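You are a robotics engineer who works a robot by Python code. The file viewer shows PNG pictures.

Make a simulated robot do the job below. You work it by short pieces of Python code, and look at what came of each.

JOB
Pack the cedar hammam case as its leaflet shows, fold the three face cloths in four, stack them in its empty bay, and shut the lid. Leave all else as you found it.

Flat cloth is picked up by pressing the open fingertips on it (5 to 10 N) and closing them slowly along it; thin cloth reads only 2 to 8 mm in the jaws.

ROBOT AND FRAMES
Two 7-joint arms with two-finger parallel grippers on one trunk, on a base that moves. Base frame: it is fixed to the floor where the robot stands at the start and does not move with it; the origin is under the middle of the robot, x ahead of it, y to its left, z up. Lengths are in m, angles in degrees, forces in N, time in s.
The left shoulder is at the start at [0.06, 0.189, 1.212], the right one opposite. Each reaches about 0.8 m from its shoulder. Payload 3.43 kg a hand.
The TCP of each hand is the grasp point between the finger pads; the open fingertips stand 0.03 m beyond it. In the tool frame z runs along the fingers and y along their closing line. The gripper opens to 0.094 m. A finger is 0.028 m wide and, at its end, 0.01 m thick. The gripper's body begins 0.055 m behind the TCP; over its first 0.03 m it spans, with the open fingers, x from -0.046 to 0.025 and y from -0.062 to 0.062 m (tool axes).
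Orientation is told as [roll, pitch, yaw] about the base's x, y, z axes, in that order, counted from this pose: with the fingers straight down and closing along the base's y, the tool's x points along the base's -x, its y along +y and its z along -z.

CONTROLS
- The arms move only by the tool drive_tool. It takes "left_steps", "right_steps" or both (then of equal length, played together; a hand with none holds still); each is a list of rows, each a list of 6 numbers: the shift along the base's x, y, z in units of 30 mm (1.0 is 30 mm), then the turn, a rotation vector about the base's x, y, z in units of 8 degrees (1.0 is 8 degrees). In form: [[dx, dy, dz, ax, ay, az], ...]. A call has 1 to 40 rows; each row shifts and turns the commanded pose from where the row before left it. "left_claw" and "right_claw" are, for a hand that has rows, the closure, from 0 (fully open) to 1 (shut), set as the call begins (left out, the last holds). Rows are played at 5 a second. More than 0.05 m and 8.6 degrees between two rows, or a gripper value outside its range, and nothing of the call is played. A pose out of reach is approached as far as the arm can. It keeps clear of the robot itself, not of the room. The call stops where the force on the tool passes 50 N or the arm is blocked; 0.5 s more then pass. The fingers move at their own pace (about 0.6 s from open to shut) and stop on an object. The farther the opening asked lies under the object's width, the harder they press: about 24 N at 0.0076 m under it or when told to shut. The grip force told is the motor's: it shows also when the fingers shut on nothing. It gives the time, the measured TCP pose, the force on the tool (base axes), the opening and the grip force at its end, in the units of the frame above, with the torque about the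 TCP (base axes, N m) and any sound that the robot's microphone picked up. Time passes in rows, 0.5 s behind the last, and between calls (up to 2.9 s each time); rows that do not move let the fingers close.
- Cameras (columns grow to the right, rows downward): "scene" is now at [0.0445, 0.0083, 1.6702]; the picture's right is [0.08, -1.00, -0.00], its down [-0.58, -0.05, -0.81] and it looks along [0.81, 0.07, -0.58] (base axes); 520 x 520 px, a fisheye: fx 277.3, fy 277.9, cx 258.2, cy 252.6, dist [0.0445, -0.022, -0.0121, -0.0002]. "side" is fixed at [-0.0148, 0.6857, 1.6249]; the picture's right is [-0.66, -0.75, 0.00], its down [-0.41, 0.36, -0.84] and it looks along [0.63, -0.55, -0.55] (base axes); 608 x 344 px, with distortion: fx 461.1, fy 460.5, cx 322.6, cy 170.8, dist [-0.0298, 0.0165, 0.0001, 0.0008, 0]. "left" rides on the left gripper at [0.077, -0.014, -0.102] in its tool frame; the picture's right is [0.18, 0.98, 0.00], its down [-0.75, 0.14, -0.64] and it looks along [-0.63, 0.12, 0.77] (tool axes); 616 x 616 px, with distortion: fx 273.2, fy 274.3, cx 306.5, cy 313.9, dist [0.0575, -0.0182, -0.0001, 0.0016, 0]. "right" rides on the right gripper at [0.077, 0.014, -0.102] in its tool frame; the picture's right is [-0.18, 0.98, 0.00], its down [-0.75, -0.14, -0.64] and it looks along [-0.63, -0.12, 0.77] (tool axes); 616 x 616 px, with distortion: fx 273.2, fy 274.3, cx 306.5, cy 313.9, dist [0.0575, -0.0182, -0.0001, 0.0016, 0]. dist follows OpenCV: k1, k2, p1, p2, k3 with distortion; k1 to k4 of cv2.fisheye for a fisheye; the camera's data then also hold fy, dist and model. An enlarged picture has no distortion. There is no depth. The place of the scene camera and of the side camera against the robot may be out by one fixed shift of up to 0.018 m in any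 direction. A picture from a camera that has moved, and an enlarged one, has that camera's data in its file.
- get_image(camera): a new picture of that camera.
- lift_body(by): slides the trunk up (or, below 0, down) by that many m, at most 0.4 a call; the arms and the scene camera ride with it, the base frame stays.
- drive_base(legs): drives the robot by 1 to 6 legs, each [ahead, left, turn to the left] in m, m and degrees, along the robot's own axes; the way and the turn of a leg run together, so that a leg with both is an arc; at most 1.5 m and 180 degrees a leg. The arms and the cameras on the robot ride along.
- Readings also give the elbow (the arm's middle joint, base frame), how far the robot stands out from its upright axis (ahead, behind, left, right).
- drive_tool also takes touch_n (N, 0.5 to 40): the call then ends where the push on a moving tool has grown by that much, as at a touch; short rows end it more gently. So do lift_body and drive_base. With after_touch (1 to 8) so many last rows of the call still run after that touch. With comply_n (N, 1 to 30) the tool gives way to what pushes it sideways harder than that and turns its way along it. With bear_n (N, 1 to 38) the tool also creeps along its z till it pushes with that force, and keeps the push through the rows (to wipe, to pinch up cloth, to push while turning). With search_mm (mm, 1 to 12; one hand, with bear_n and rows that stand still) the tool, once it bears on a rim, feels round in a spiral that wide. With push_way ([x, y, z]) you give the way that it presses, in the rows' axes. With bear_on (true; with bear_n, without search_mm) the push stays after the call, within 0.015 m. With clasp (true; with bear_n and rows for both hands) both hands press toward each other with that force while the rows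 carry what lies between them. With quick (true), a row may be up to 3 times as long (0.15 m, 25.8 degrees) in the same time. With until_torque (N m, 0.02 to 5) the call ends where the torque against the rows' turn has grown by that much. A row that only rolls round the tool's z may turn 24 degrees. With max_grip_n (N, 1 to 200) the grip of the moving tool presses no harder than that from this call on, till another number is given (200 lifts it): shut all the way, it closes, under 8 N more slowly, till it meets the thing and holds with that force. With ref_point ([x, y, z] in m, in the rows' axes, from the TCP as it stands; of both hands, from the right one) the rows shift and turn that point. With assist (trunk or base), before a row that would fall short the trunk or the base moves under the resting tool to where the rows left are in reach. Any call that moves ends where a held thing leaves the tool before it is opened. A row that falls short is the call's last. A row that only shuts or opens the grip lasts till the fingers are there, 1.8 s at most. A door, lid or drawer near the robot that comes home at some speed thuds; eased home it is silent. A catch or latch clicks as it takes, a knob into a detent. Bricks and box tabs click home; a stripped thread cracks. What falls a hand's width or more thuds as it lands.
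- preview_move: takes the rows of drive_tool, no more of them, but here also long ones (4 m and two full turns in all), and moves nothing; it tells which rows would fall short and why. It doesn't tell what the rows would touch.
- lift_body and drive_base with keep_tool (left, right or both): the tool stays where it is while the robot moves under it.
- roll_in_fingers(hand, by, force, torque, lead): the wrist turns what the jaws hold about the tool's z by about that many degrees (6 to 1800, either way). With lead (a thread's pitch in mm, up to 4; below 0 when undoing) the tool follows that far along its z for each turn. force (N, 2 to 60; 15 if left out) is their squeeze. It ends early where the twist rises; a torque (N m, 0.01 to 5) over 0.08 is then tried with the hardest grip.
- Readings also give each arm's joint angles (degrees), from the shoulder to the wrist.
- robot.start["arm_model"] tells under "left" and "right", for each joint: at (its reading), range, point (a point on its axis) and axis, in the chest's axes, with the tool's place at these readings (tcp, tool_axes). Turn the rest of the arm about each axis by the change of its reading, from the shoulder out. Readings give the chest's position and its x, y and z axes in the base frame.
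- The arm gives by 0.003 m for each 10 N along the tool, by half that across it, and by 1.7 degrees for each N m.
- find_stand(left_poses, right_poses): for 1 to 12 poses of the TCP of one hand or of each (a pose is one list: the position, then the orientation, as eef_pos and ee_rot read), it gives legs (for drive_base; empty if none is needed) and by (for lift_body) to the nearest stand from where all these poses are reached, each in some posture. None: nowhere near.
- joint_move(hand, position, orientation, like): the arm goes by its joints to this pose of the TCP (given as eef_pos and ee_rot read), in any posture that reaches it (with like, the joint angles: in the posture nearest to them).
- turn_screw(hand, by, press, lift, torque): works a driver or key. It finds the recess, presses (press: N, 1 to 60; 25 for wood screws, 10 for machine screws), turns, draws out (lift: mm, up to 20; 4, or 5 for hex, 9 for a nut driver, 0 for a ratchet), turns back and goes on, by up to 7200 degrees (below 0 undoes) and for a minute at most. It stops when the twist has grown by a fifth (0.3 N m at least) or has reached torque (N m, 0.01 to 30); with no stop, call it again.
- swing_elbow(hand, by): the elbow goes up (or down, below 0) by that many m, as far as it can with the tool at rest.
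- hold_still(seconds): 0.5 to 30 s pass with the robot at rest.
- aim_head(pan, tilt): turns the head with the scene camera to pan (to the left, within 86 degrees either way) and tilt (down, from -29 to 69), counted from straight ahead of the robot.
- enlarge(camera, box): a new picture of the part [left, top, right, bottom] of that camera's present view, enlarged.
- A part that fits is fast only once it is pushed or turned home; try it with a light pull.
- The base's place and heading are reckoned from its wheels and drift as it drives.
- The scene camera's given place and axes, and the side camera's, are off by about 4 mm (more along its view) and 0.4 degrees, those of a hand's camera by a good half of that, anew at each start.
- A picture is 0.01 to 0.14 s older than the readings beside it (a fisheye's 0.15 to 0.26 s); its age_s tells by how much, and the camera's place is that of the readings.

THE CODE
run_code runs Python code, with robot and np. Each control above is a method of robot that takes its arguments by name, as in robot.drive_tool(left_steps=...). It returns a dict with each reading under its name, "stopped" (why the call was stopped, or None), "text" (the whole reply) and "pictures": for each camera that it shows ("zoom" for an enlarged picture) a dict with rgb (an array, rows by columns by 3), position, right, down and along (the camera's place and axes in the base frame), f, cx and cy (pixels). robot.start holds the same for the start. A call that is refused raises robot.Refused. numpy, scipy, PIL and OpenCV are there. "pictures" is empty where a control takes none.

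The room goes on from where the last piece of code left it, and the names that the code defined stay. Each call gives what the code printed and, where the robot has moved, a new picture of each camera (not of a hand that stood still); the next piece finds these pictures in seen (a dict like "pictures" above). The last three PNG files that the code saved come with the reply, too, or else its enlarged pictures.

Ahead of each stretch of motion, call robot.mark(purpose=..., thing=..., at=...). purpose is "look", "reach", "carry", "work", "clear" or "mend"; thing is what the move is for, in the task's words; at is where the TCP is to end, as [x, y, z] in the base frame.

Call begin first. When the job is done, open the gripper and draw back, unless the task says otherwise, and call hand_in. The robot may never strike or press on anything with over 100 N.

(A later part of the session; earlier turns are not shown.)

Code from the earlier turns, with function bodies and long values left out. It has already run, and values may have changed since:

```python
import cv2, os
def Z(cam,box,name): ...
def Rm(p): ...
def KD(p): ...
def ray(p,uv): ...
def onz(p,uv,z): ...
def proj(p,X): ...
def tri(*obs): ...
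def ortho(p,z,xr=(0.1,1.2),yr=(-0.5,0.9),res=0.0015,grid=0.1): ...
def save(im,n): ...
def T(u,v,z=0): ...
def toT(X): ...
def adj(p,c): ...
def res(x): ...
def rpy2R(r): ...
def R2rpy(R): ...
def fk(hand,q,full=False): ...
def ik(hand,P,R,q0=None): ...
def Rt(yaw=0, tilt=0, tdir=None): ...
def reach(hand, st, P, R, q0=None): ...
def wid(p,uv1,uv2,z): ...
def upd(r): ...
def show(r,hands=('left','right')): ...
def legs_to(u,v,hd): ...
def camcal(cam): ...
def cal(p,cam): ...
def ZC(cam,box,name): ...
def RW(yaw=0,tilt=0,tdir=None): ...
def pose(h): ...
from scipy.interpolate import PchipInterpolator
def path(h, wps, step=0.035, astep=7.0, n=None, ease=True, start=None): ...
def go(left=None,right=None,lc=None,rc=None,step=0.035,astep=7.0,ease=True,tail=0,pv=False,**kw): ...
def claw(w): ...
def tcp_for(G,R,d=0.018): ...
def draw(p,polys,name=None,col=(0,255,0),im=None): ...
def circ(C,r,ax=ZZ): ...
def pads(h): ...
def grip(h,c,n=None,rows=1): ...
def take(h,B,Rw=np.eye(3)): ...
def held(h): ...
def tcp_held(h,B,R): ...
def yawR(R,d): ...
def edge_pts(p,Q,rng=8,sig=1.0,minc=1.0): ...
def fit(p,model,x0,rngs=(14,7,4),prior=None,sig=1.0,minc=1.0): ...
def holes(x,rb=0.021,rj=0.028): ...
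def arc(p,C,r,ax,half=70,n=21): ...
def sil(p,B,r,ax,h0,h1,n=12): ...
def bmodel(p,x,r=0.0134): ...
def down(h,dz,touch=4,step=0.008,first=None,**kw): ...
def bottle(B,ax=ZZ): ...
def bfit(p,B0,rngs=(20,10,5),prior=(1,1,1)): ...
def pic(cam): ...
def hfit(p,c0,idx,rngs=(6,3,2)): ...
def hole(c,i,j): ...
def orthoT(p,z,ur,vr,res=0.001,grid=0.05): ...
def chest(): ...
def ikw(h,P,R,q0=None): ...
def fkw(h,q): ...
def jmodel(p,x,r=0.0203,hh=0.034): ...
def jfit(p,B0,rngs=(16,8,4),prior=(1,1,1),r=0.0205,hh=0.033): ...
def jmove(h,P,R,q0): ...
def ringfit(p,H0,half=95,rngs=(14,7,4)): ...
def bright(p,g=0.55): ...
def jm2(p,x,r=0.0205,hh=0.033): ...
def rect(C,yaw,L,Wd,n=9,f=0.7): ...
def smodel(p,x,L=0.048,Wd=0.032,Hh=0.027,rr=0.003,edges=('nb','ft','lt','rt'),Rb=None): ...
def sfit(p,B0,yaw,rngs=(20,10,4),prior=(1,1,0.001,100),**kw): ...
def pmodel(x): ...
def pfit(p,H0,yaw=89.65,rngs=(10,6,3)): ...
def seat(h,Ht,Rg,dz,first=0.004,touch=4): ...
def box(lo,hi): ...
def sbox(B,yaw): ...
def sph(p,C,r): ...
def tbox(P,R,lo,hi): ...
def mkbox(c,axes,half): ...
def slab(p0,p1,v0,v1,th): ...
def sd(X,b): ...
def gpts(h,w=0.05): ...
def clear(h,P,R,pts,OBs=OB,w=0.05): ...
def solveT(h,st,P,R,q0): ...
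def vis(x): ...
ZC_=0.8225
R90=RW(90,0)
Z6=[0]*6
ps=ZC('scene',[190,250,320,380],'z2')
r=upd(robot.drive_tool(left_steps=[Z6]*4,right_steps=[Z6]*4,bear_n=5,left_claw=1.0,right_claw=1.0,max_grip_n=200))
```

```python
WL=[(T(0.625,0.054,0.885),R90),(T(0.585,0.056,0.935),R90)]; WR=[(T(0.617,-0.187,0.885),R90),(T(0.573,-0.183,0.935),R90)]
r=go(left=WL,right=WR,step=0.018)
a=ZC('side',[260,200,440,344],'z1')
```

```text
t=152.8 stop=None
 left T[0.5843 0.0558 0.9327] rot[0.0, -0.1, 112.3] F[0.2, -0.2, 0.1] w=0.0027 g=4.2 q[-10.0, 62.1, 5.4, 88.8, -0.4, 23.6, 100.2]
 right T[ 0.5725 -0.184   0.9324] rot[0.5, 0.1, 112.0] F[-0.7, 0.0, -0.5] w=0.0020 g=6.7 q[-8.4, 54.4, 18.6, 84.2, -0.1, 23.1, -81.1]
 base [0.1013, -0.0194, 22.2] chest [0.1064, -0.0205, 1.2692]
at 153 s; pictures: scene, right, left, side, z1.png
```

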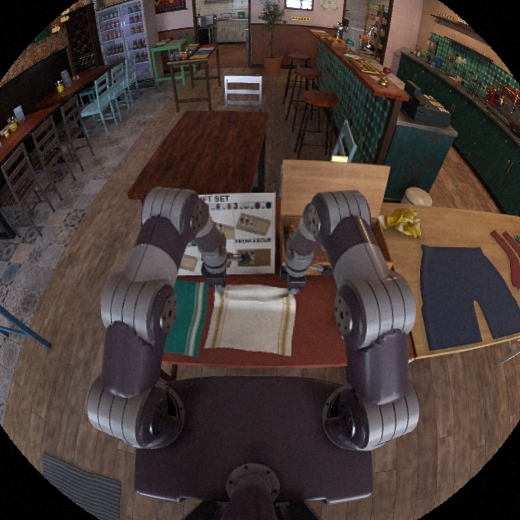

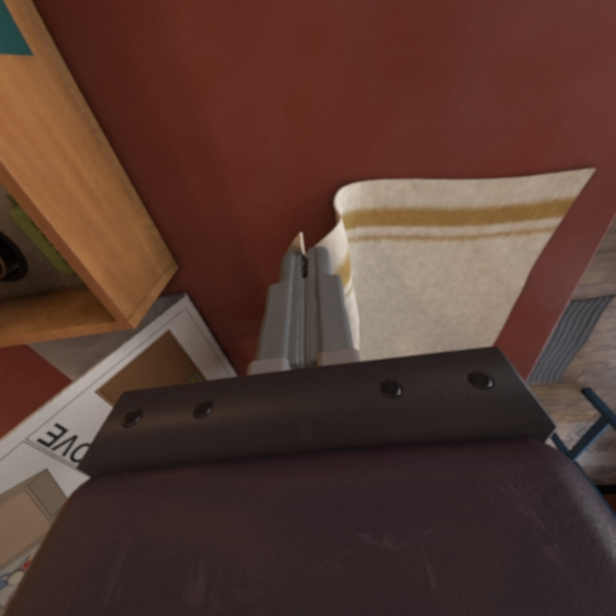

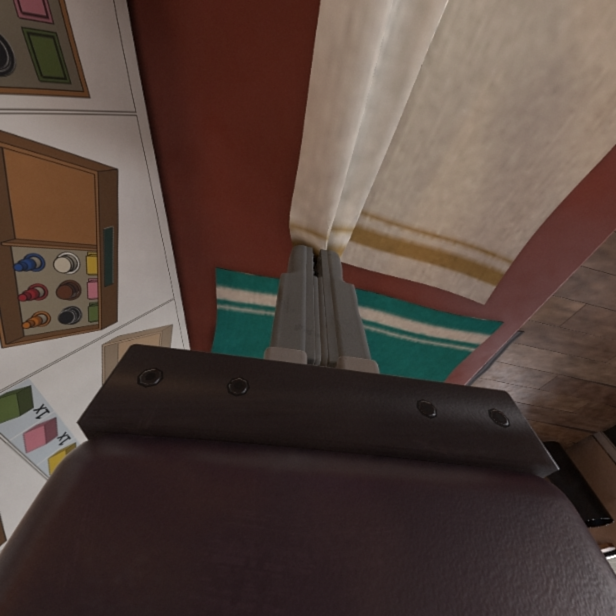

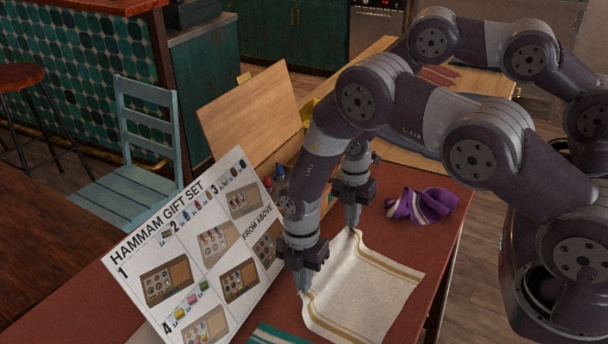

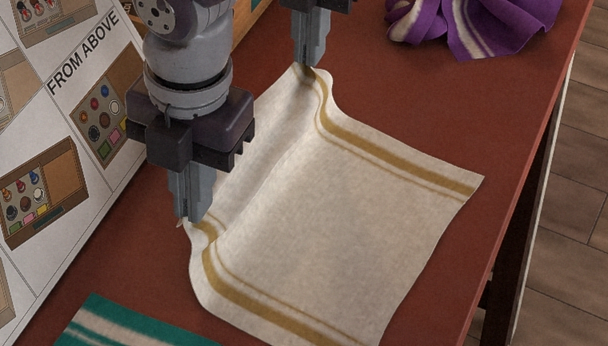

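```python
WL=[(T(0.53,0.062,0.972),R90),(T(0.48,0.068,0.965),R90),(T(0.44,0.074,0.915),R90)]; WR=[(T(0.513,-0.176,0.972),R90),(T(0.46,-0.169,0.965),R90),(T(0.42,-0.164,0.915),R90)]
r=go(left=WL,right=WR,pv=True)
r=go(left=WL,right=WR,step=0.018)
a=ZC('side',[280,200,460,344],'z1')
pl=pic('left'); pr=pic('right')
save(np.hstack([orthoT(pl,ZC_,(0.33,0.60),(-0.06,0.16),0.0005,0.02),orthoT(pr,ZC_,(0.33,0.60),(-0.26,-0.04),0.0005,0.02)]),'z2')
```

```text
7 every row is in reach
t=156.6 stop=None
 left T[0.4401 0.0744 0.915 ] rot[0.4, 0.1, 112.3] F[0.8, -0.8, 0.5] w=0.0027 g=4.5 q[-11.0, 49.6, 20.7, 113.7, -1.8, -3.7, 102.6]
 right T[ 0.4205 -0.1641  0.9152] rot[-0.2, 0.1, 112.5] F[-1.0, 0.6, 0.4] w=0.0020 g=6.8 q[-17.0, 40.0, 36.9, 106.8, 2.0, -3.9, -75.0]
 base [0.1013, -0.0194, 22.2] chest [0.1057, -0.0206, 1.2693]
at 157 s; pictures: scene, right, left, side, z1.png, z2.png
```

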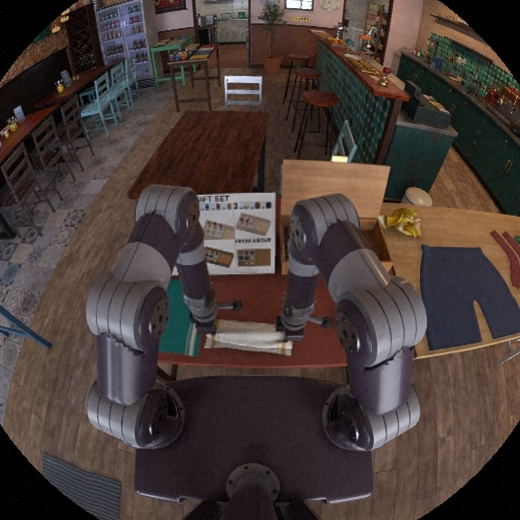

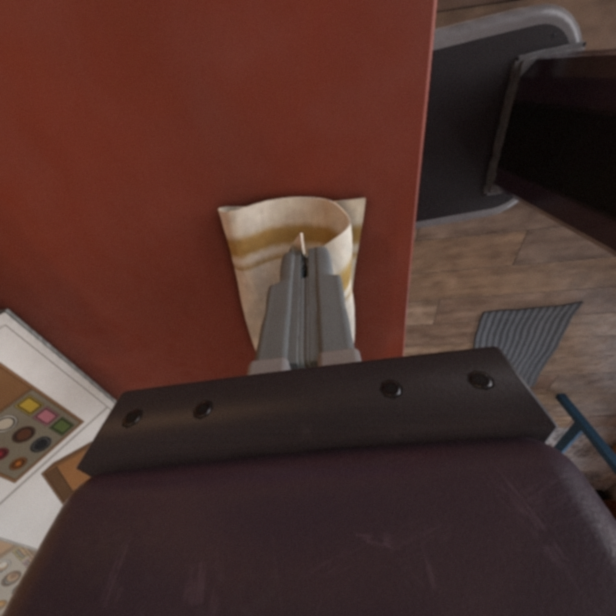

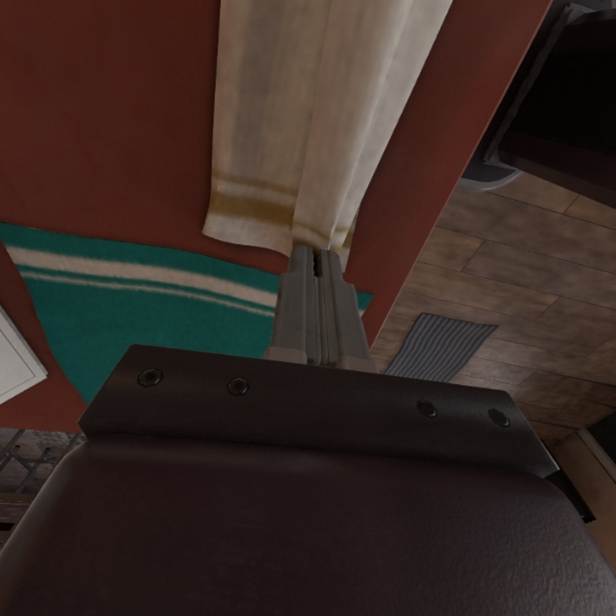

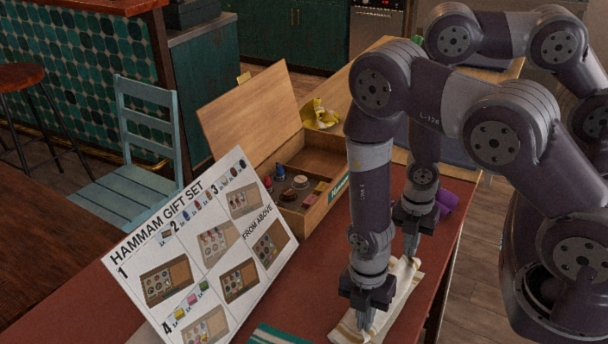

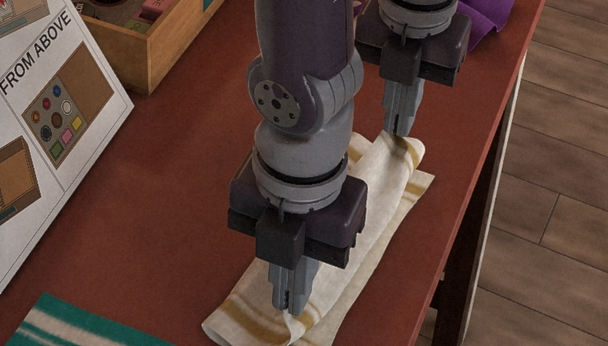

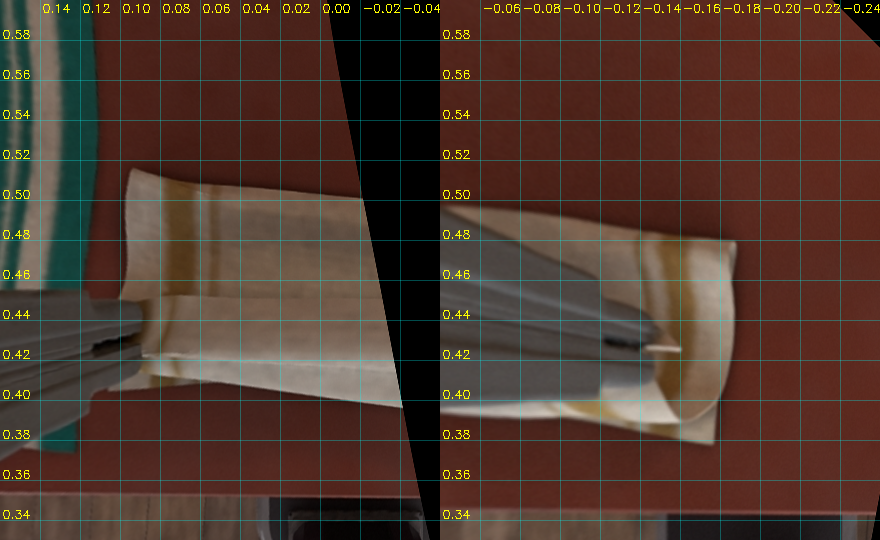

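```python
def tipR(tip,R): return (np.array(tip)-0.03*R[:,2],R)
def RF(t,yaw=90,d=0): return RW(yaw,t,d)
WL=[tipR(T(0.465,0.072,0.892),RF(25)),tipR(T(0.462,0.073,0.868),RF(48))]
WR=[tipR(T(0.44,-0.166,0.892),RF(25)),tipR(T(0.436,-0.165,0.868),RF(48))]
r=go(left=WL,right=WR,pv=True)
assert 'every row' in r['text']
r=go(left=WL,right=WR,step=0.015,astep=6)
a=ZC('side',[280,200,460,344],'z1')
pl=pic('left'); pr=pic('right')
save(np.hstack([orthoT(pl,ZC_+0.005,(0.33,0.60),(-0.06,0.16),0.0005,0.02),orthoT(pr,ZC_+0.005,(0.33,0.60),(-0.26,-0.04),0.0005,0.02)]),'z2')
```

```text
8 every row is in reach
t=159.4 stop=None
 left T[0.4394 0.0733 0.8881] rot[-48.2, -0.3, 112.2] F[0.7, -1.9, 1.0] w=0.0024 g=3.7 q[-22.7, 61.7, 46.8, 107.1, 16.9, -81.9, 102.7]
 right T[ 0.4131 -0.1649  0.8878] rot[-48.1, -0.1, 112.5] F[-0.3, 0.9, 0.1] w=0.0020 g=6.9 q[-36.2, 56.3, 57.0, 101.7, 26.6, -78.4, -69.7]
 base [0.1013, -0.0194, 22.2] chest [0.1049, -0.0208, 1.273]
at 159 s; pictures: scene, right, left, side, z1.png, z2.png
```

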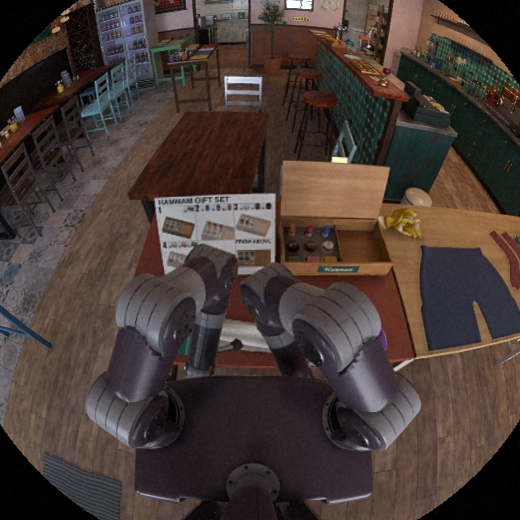

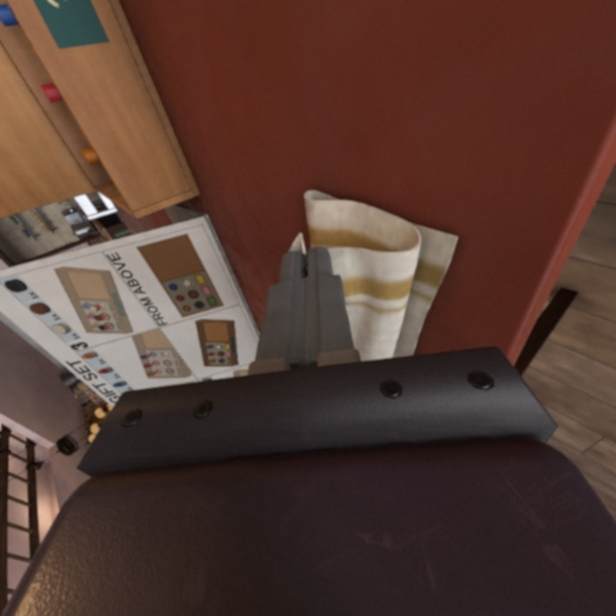

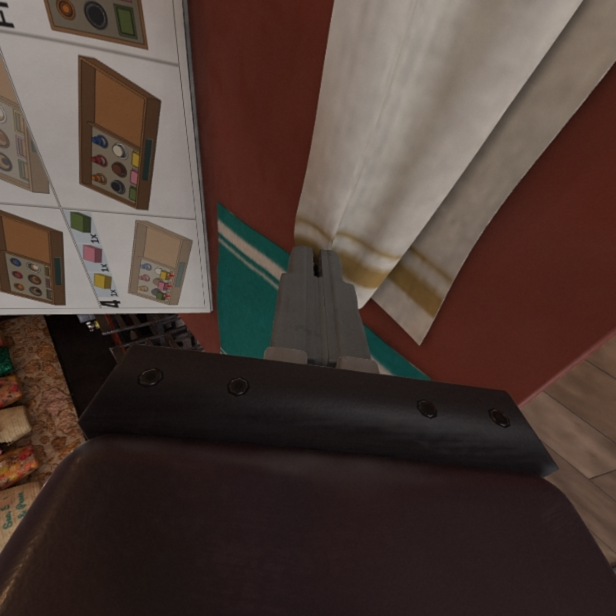

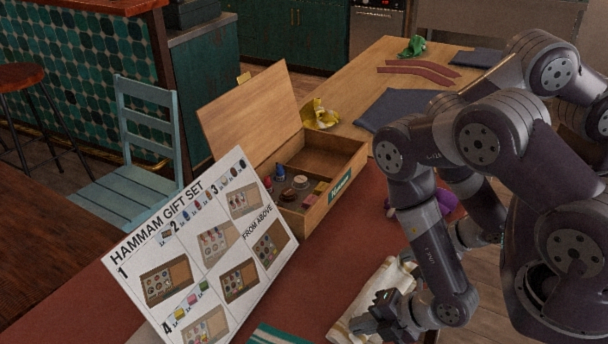

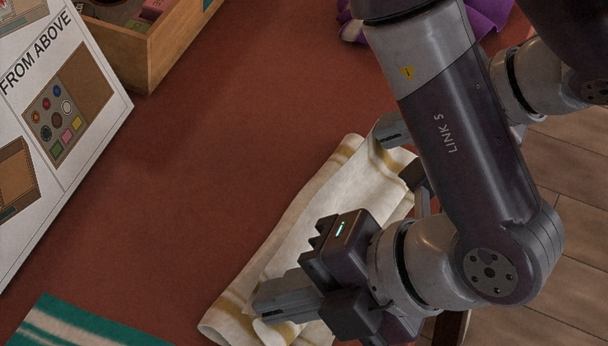

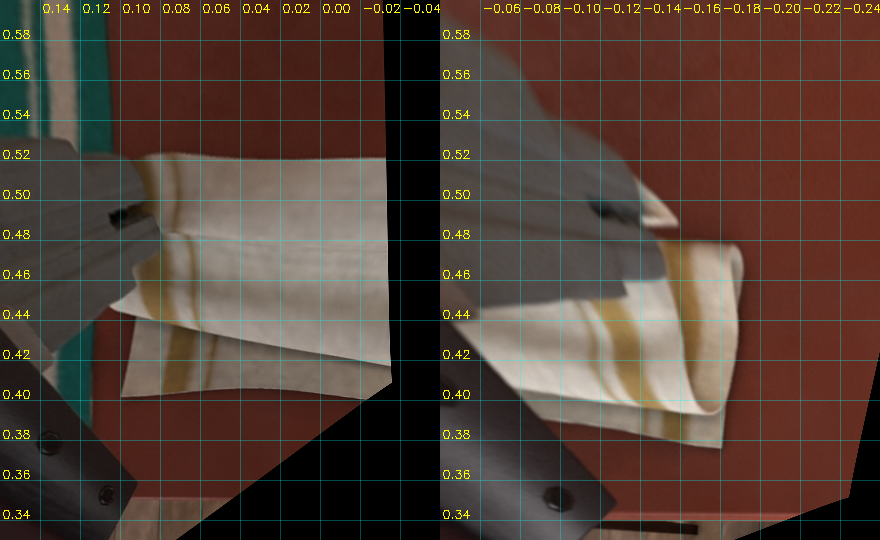

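```python
from scipy.optimize import minimize
class Strip:
    # 2-D heavy strip; unit weight per length; node 0 is the free end, the last two nodes are clamped in the fingers
    def __init__(s,L,x0,Lg=0.013,n=34,mu=0.6,dirn=1):
        s.n=n; s.ds=L/n; s.B=Lg**3; s.mu=mu
        s.X=np.c_[x0+dirn*np.arange(n+1)*s.ds,np.zeros(n+1)]; s.N=np.full(n+1,s.ds); s.kc=s.ds/2e-4; s.ks=60.
    def step(s,tip=None,ang=None):
        X0=s.X.copy(); n=s.n; ds=s.ds; free=np.ones(n+1,bool); Xf=X0.copy()
        if tip is not None:
            Xf[-1]=tip; Xf[-2]=np.array(tip)+ds*np.array([np.cos(ang),np.sin(ang)]); free[-2:]=False
        eps=1.5e-4
        def E(v):
            X=Xf.copy(); X[free]=v.reshape(-1,2)*1e-3; G=np.zeros_like(X)
            d=np.diff(X,axis=0); l=np.linalg.norm(d,axis=1); t=d/l[:,None]
            e=0.5*s.ks/ds*((l-ds)**2).sum(); f=(s.ks/ds*(l-ds))[:,None]*t; G[1:]+=f; G[:-1]-=f
            th=np.arctan2(t[:-1,0]*t[1:,1]-t[:-1,1]*t[1:,0],(t[:-1]*t[1:]).sum(1)); e+=0.5*s.B/ds*(th**2).sum()
            m=s.B/ds*th; ga=np.zeros(n); ga[1:]+=m; ga[:-1]-=m; f=(ga/l)[:,None]*np.c_[-t[:,1],t[:,0]]; G[1:]+=f; G[:-1]-=f
            e+=ds*X[:,1].sum(); G[:,1]+=ds; pen=np.minimum(X[:,1],0); e+=0.5*s.kc*(pen**2).sum(); G[:,1]+=s.kc*pen
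            dx=X[:,0]-X0[:,0]; q=np.sqrt(dx*dx+eps*eps); e+=(s.mu*s.N*q).sum(); G[:,0]+=s.mu*s.N*dx/q
            dd=X-X0; e+=0.5*0.02*(dd**2).sum(); G+=0.02*dd
            return e*1e6,G[free].ravel()*1e3
        r=minimize(E,Xf[free].ravel()*1e3,jac=True,method='L-BFGS-B',options=dict(maxiter=1500,maxfun=3000,gtol=1e-3,ftol=1e-13,maxcor=30))
        Xf[free]=r.x.reshape(-1,2)*1e-3; s.X=Xf; s.N=s.kc*np.maximum(-Xf[:,1],0)
    def run(s,wps,dl=0.004):
        W=np.array(wps,float); L=np.r_[0,np.cumsum(np.linalg.norm(np.diff(W,axis=0)*[1,1,0.0006],axis=1))]
        f=PchipInterpolator(L,W)
        for w in f(np.linspace(0,L[-1],int(L[-1]/dl)+2))[1:]: s.step(w[:2],np.radians(180+w[2]))
        return s.X.copy()
def plotX(Xs,name,x0=0.33,x1=0.67,sc=2200):
    im=np.full((int(0.19*sc),int((x1-x0)*sc),3),255,np.uint8); cols=[(200,0,0),(0,150,0),(0,0,220),(200,120,0),(150,0,180),(0,160,160),(0,0,0)]
    for x in np.arange(np.ceil(x0*50)/50,x1,0.02): c=int((x-x0)*sc); cv2.line(im,(c,0),(c,im.shape[0]),(230,230,230)); cv2.putText(im,'%.2f'%x,(c-12,12),0,0.33,(0,0,0))
    for i,X in enumerate(Xs): cv2.polylines(im,[np.c_[(X[:,0]-x0)*sc,im.shape[0]-10-X[:,1]*sc].astype(np.int32)],False,cols[i%7],1,cv2.LINE_AA)
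    if name: save(im,name)
    return im
import time,copy; t0=time.time(); ims=[]; SIM={}
for Lg in (0.012,0.018):
    s=Strip(0.253,0.377,Lg); X1=s.run([(0.63,0,0),(0.617,0.033,0),(0.5725,0.08,0)]); X2=s.run([(0.5725,0.08,0),(0.513,0.12,0)]); X3=s.run([(0.513,0.12,0),(0.46,0.113,0),(0.42,0.063,0)]); X4=s.run([(0.42,0.063,0),(0.44,0.07,25),(0.436,0.046,48)])
    ims.append(plotX([X1,X2,X3,X4],None)); SIM[Lg]=s; print(time.time()-t0)
save(np.vstack(ims),'z1')
```

```text
5.1882407665252686
10.626217365264893
at 159 s; pictures: z1.png
```

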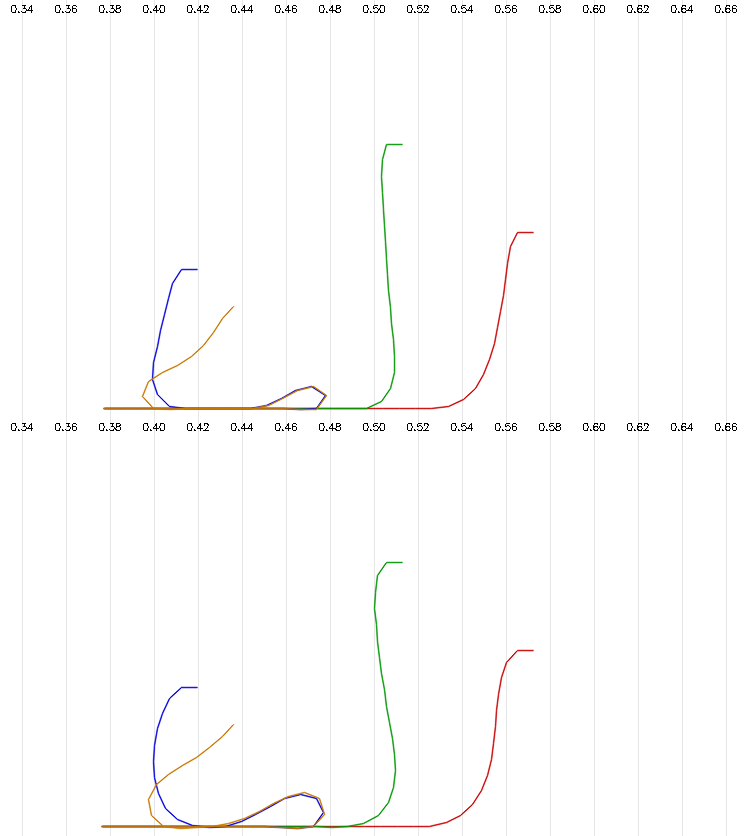

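```python
def landing(X,flap):
    # where the edge would lie if the lifted end unrolled from its last touch-down
    ds=np.linalg.norm(np.diff(X,axis=0),axis=1); ic=int(np.argmax(X[:,0]*(X[:,1]<0.03)))
    j=[i for i in range(ic+2,len(X)) if X[i,1]<0.001]; j=j[-1] if j else ic+3
    return X[j,0]-ds[j:].sum()-flap, X[ic,0]
ims=[]
for Lg in (0.012,0.018):
    s=copy.deepcopy(SIM[Lg]); u0=0.377
    X1=s.run([(0.436,0.046,48),(0.455,0.10,48),(0.495,0.128,48)]); X2=s.run([(0.495,0.128,48),(0.53,0.112,48),(0.532,0.097,48)]); X3=s.run([(0.532,0.097,48),(0.49,0.078,48),(0.45,0.045,48)]); X4=s.run([(0.45,0.045,48),(0.423,0.017,48)])
    print(Lg,landing(X4,0.03)); ims.append(plotX([X1,X2,X3,X4],None))
save(np.vstack(ims),'z1')
```

```text
0.012 (np.float64(0.37505487288297634), np.float64(0.5138264936028777))
0.018 (np.float64(0.3727236795806873), np.float64(0.5092150739139087))
at 159 s; pictures: z1.png
```

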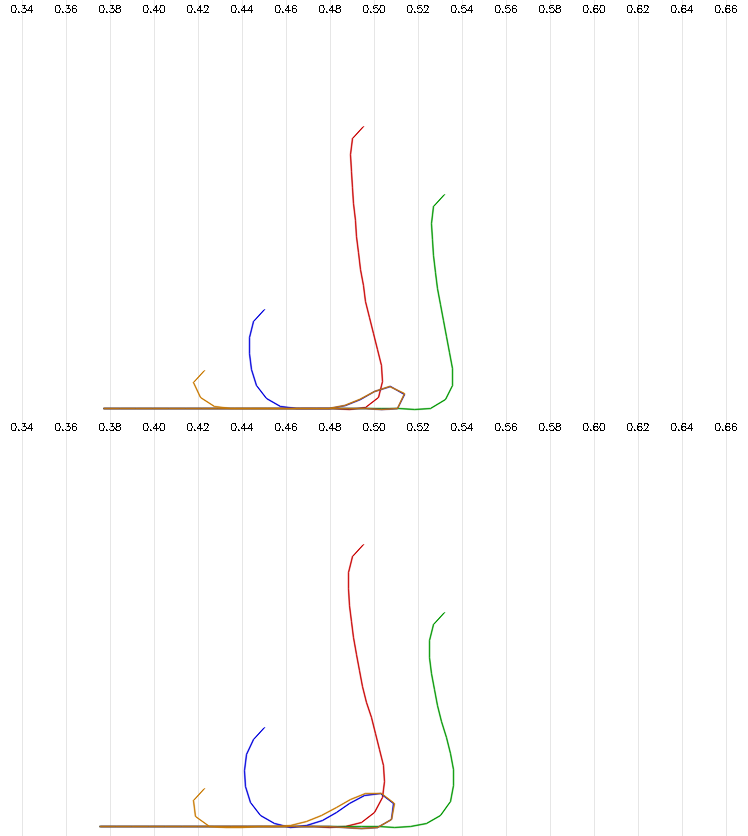

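```python
robot.mark(purpose='mend',thing='cream face cloth',at=list(T(0.42,0.076,0.87)))
prof=[(0.455,0.10),(0.495,0.128),(0.53,0.112),(0.532,0.095),(0.49,0.075),(0.45,0.043),(0.436,0.028)]
WL=[tipR(T(u+0.026,0.076-0.08*(u-0.42),ZC_+h),RF(48)) for u,h in prof]
WR=[tipR(T(u,-0.162-0.08*(u-0.42),ZC_+h),RF(48)) for u,h in prof]
r=go(left=WL,right=WR,pv=True,step=0.016)
assert 'every row' in r['text']
r=go(left=WL,right=WR,step=0.016)
a=ZC('side',[280,200,460,344],'z1')
pl=pic('left'); pr=pic('right')
save(np.hstack([orthoT(pl,ZC_+0.002,(0.33,0.60),(-0.06,0.16),0.0005,0.02),orthoT(pr,ZC_+0.002,(0.33,0.60),(-0.26,-0.04),0.0005,0.02)]),'z2')
```

```text
19 right hand would fall short: row 1, 2, 3 (row 1: the arm would meet the robot's body; short by 0.005 m and 0.0 degrees; another posture of the arm reaches the last pose; with assist the robot looks for a place from which the rows are in reach)
Traceback (most recent call last):
  File "code96", line 7, in <module>
    assert 'every row' in r['text']
           ^^^^^^^^^^^^^^^^^^^^^^^^
AssertionError
at 159 s; pictures: scene, side
```

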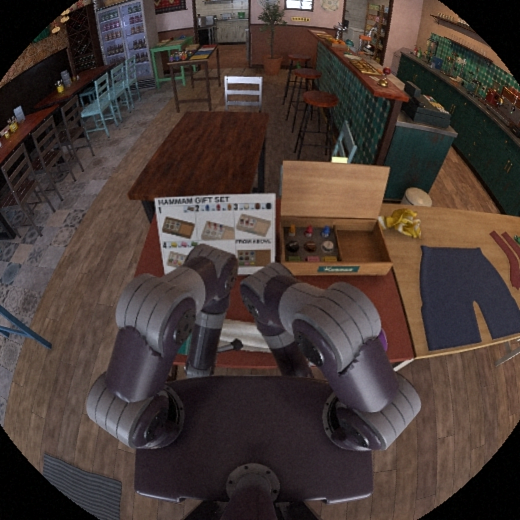

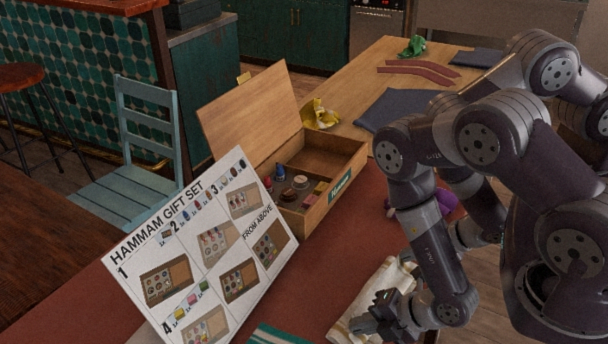

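```python
prof=[(0.458,0.10,36),(0.495,0.128,36),(0.53,0.112,38),(0.532,0.095,40),(0.49,0.075,41),(0.45,0.043,42),(0.437,0.029,42)]
WL=[tipR(T(u+0.026,0.076-0.08*(u-0.42),ZC_+h),RF(t)) for u,h,t in prof]
WR=[tipR(T(u,-0.162-0.08*(u-0.42),ZC_+h),RF(t)) for u,h,t in prof]
r=go(left=WL+[tipR(T(0.45,0.076,ZC_+0.017),RF(42))],right=WR+[tipR(T(0.424,-0.162,ZC_+0.017),RF(42))],pv=True,step=0.016)
assert 'every row' in r['text']
r=go(left=WL,right=WR,step=0.016)
a=ZC('side',[280,200,460,344],'z1')
pl=pic('left'); pr=pic('right')
save(np.hstack([orthoT(pl,ZC_+0.002,(0.33,0.60),(-0.06,0.16),0.0005,0.02),orthoT(pr,ZC_+0.002,(0.33,0.60),(-0.26,-0.04),0.0005,0.02)]),'z2')
```

```text
20 right hand would fall short: row 2 (row 2: the arm would meet the robot's body; short by 0.003 m and 1.0 degrees; another posture of the arm reaches the last pose; with assist the robot looks for a place from which the rows are in reach)
Traceback (most recent call last):
  File "code97", line 6, in <module>
    assert 'every row' in r['text']
           ^^^^^^^^^^^^^^^^^^^^^^^^
AssertionError
at 159 s; pictures: scene, side
```

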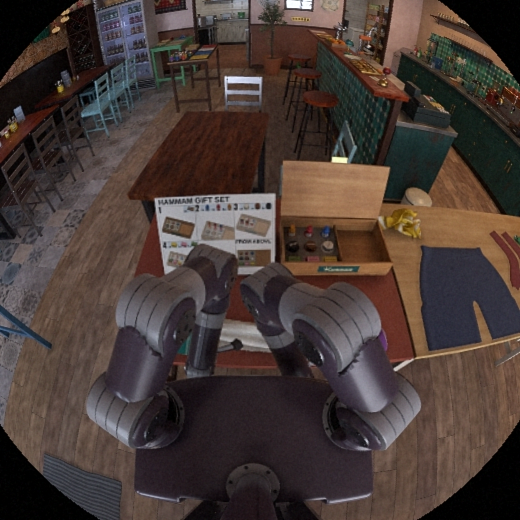

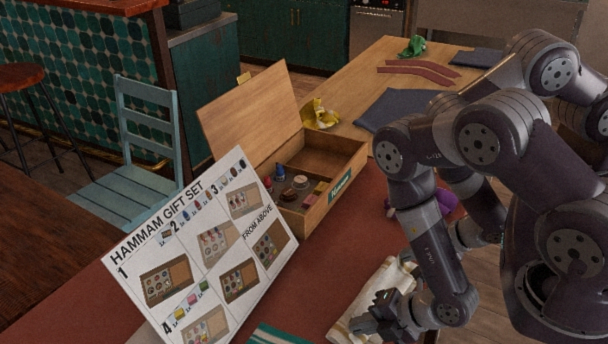

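```python
prof=[(0.452,0.06,42),(0.468,0.10,36),(0.497,0.128,36),(0.53,0.112,38),(0.532,0.095,40),(0.49,0.075,41),(0.45,0.043,42),(0.437,0.029,42)]
WL=[tipR(T(u+0.026,0.076-0.08*(u-0.42),ZC_+h),RF(t)) for u,h,t in prof]
WR=[tipR(T(u,-0.162-0.08*(u-0.42),ZC_+h),RF(t)) for u,h,t in prof]
r=go(left=WL+[tipR(T(0.45,0.076,ZC_+0.017),RF(42))],right=WR+[tipR(T(0.424,-0.162,ZC_+0.017),RF(42))],pv=True,step=0.016)
assert 'every row' in r['text']
r=go(left=WL,right=WR,step=0.016)
a=ZC('side',[280,200,460,344],'z1')
pl=pic('left'); pr=pic('right')
save(np.hstack([orthoT(pl,ZC_+0.002,(0.33,0.60),(-0.06,0.16),0.0005,0.02),orthoT(pr,ZC_+0.002,(0.33,0.60),(-0.26,-0.04),0.0005,0.02)]),'z2')
```

```text
20 every row is in reach
t=163.6 stop=None
 left T[0.4424 0.0749 0.8729] rot[-42.0, 0.2, 112.3] F[0.3, -1.5, 1.0] w=0.0027 g=3.9 q[-19.6, 62.7, 40.6, 110.5, 13.3, -74.6, 101.2]
 right T[ 0.4169 -0.1636  0.8747] rot[-41.7, 0.0, 111.8] F[-0.6, 1.0, -0.1] w=0.0020 g=7.2 q[-32.9, 56.5, 51.0, 105.4, 22.9, -71.0, -71.5]
 base [0.1013, -0.0194, 22.2] chest [0.1053, -0.0208, 1.2671]
at 164 s; pictures: scene, right, left, side, z1.png, z2.png
```

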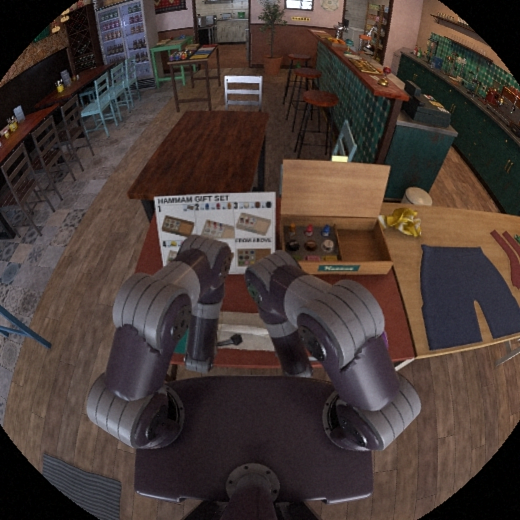

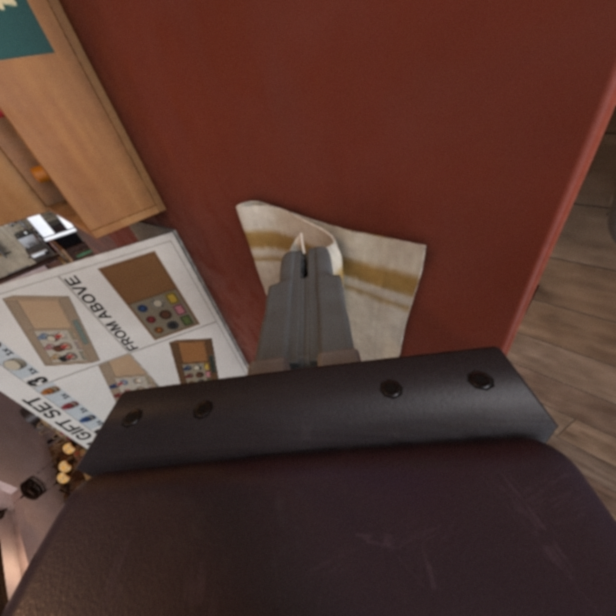

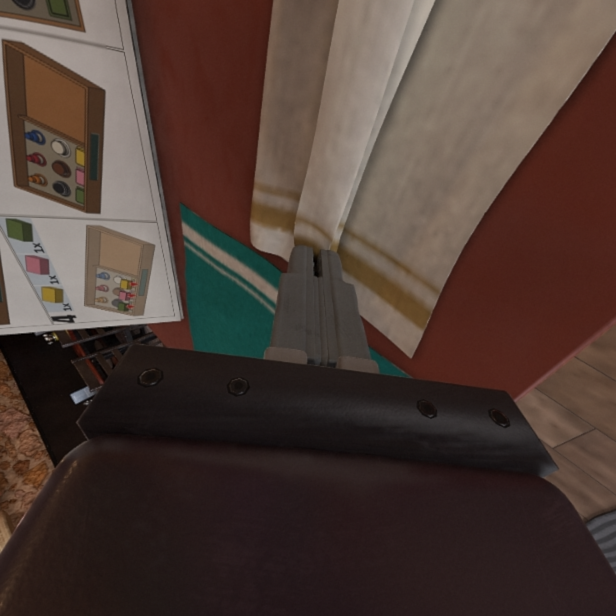

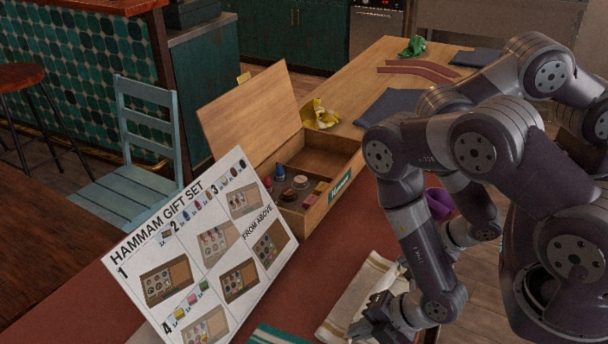

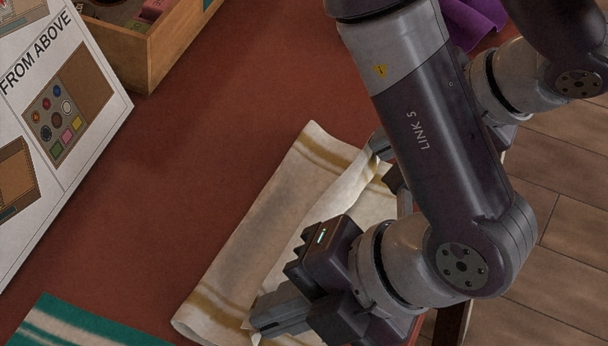

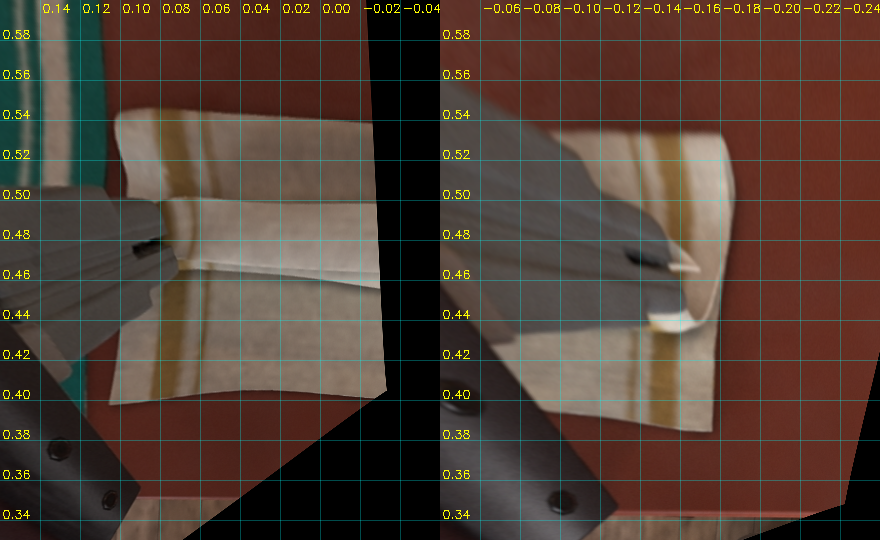

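```python
robot.mark(purpose='work',thing='cream face cloth',at=list(T(0.42,0.077,0.86)))
r=go(left=[tipR(T(0.443,0.078,ZC_+0.018),RF(42))],right=[tipR(T(0.428,-0.160,ZC_+0.018),RF(42))],step=0.01)
robot.mark(purpose='clear',thing='cream face cloth',at=list(T(0.40,0.08,0.95)))
WL=[tipR(T(0.443,0.078,ZC_+0.020),RF(42)),tipR(T(0.418,0.08,ZC_+0.035),RF(36)),tipR(T(0.40,0.09,ZC_+0.09),RF(15))]
WR=[tipR(T(0.428,-0.160,ZC_+0.020),RF(42)),tipR(T(0.405,-0.16,ZC_+0.035),RF(35)),tipR(T(0.39,-0.17,ZC_+0.09),RF(12))]
r=go(left=WL,right=WR,pv=True,step=0.016)
```

```text
t=164.8 stop=None
 left T[0.4231 0.0773 0.8635] rot[-41.9, -0.3, 112.3] F[0.7, -1.3, 0.6] w=0.0027 g=3.9 q[-21.4, 65.0, 42.8, 109.5, 14.6, -77.6, 102.8]
 right T[ 0.4079 -0.1602  0.8618] rot[-42.2, 0.0, 112.4] F[-0.8, 0.9, 0.0] w=0.0020 g=7.0 q[-35.5, 59.5, 51.9, 102.8, 24.2, -72.3, -69.8]
 base [0.1013, -0.0194, 22.2] chest [0.1052, -0.021, 1.2671]
7 right hand would fall short: row 3 (row 3: the arm would meet the robot's body; short by 0.003 m and 1.0 degrees; another posture of the arm reaches the last pose; with assist the robot looks for a place from which the rows are in reach)
at 165 s; pictures: scene, right, left, side
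```

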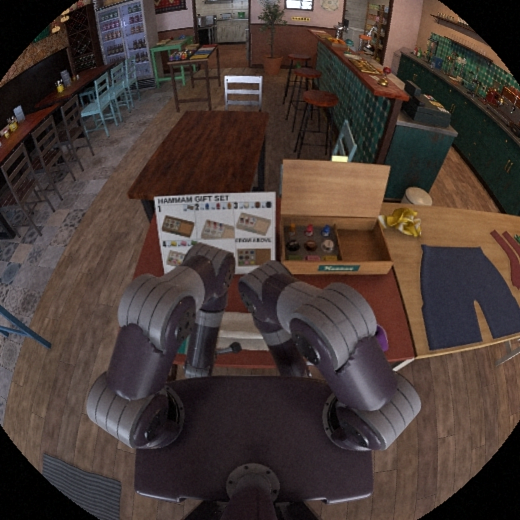

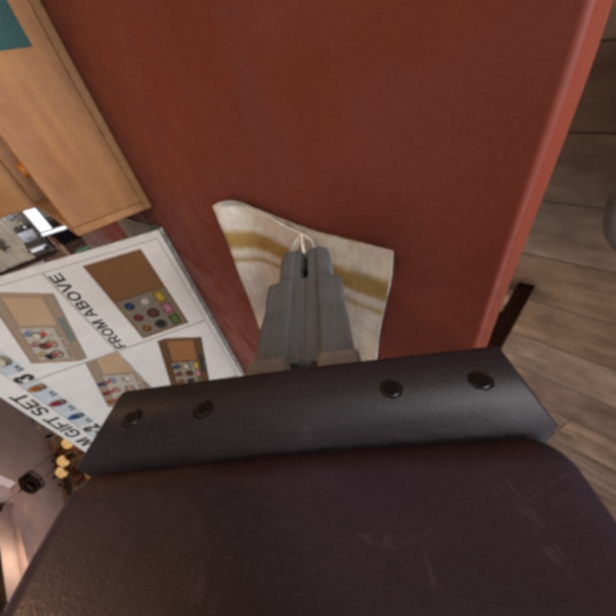

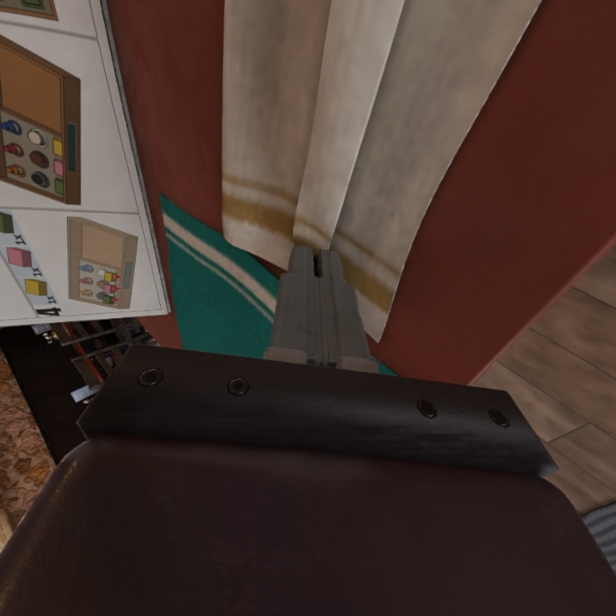

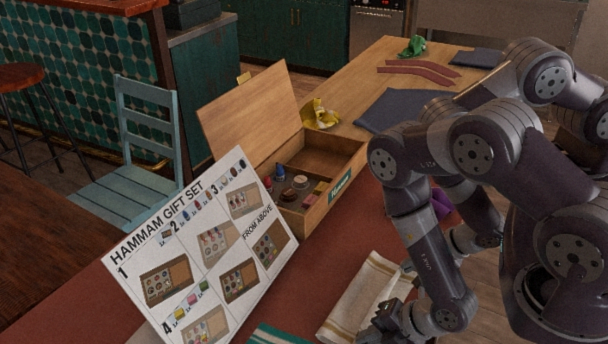

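```python
r=upd(robot.drive_tool(left_steps=[Z6],right_steps=[Z6],left_claw=claw(0.015),right_claw=claw(0.015))); show(r)
WL=[tipR(T(0.42,0.08,ZC_+0.033),RF(33)),tipR(T(0.41,0.10,ZC_+0.10),RF(0))]
WR=[tipR(T(0.406,-0.16,ZC_+0.033),RF(31)),tipR(T(0.40,-0.18,ZC_+0.10),RF(0))]
r=go(left=WL,right=WR,pv=True,step=0.02)
r=go(left=WL,right=WR,step=0.02)
a=ZC('side',[280,200,460,344],'z1')
pl=pic('left'); pr=pic('right'); ps=ZC('scene',[190,270,320,400],'z3')
save(np.hstack([orthoT(p,ZC_+0.002,(0.33,0.60),(-0.24,0.16),0.0008,0.02) for p in (pr,ps)]),'z2')
```

```text
t=165.7 stop=None
 left T[0.4239 0.0778 0.8636] rot[-41.8, -0.2, 112.3] F[0.0, 0.1, 0.9] w=0.0146 g=0.1 q[-21.3, 64.9, 42.7, 109.5, 14.5, -77.4, 102.7]
 right T[ 0.4079 -0.1601  0.8621] rot[-42.1, 0.0, 112.4] F[-0.5, -0.3, 0.3] w=0.0150 g=0.1 q[-35.5, 59.5, 51.9, 102.9, 24.2, -72.3, -69.8]
 base [0.1013, -0.0194, 22.2] chest [0.1052, -0.0208, 1.267]
  ! left_mean force: [0.18, -0.18, 0.72]
  ! right_mean force: [-0.54, 0.08, 0.12]
8 every row is in reach
t=167.9 stop=None
 left T[0.4094 0.0999 0.9523] rot[-0.3, 0.0, 111.8] F[0.0, -0.4, 0.3] w=0.0146 g=0.0 q[-6.9, 41.5, 20.3, 125.6, 0.5, -7.7, 95.8]
 right T[ 0.3992 -0.1796  0.9527] rot[-0.1, 0.1, 112.0] F[-0.3, -0.1, 0.0] w=0.0150 g=0.1 q[-15.2, 35.9, 29.3, 120.9, 1.0, -6.2, -75.5]
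 base [0.1013, -0.0194, 22.2] chest [0.1054, -0.0207, 1.267]
at 168 s; pictures: scene, right, left, side, z1.png, z3.png, z2.png
```

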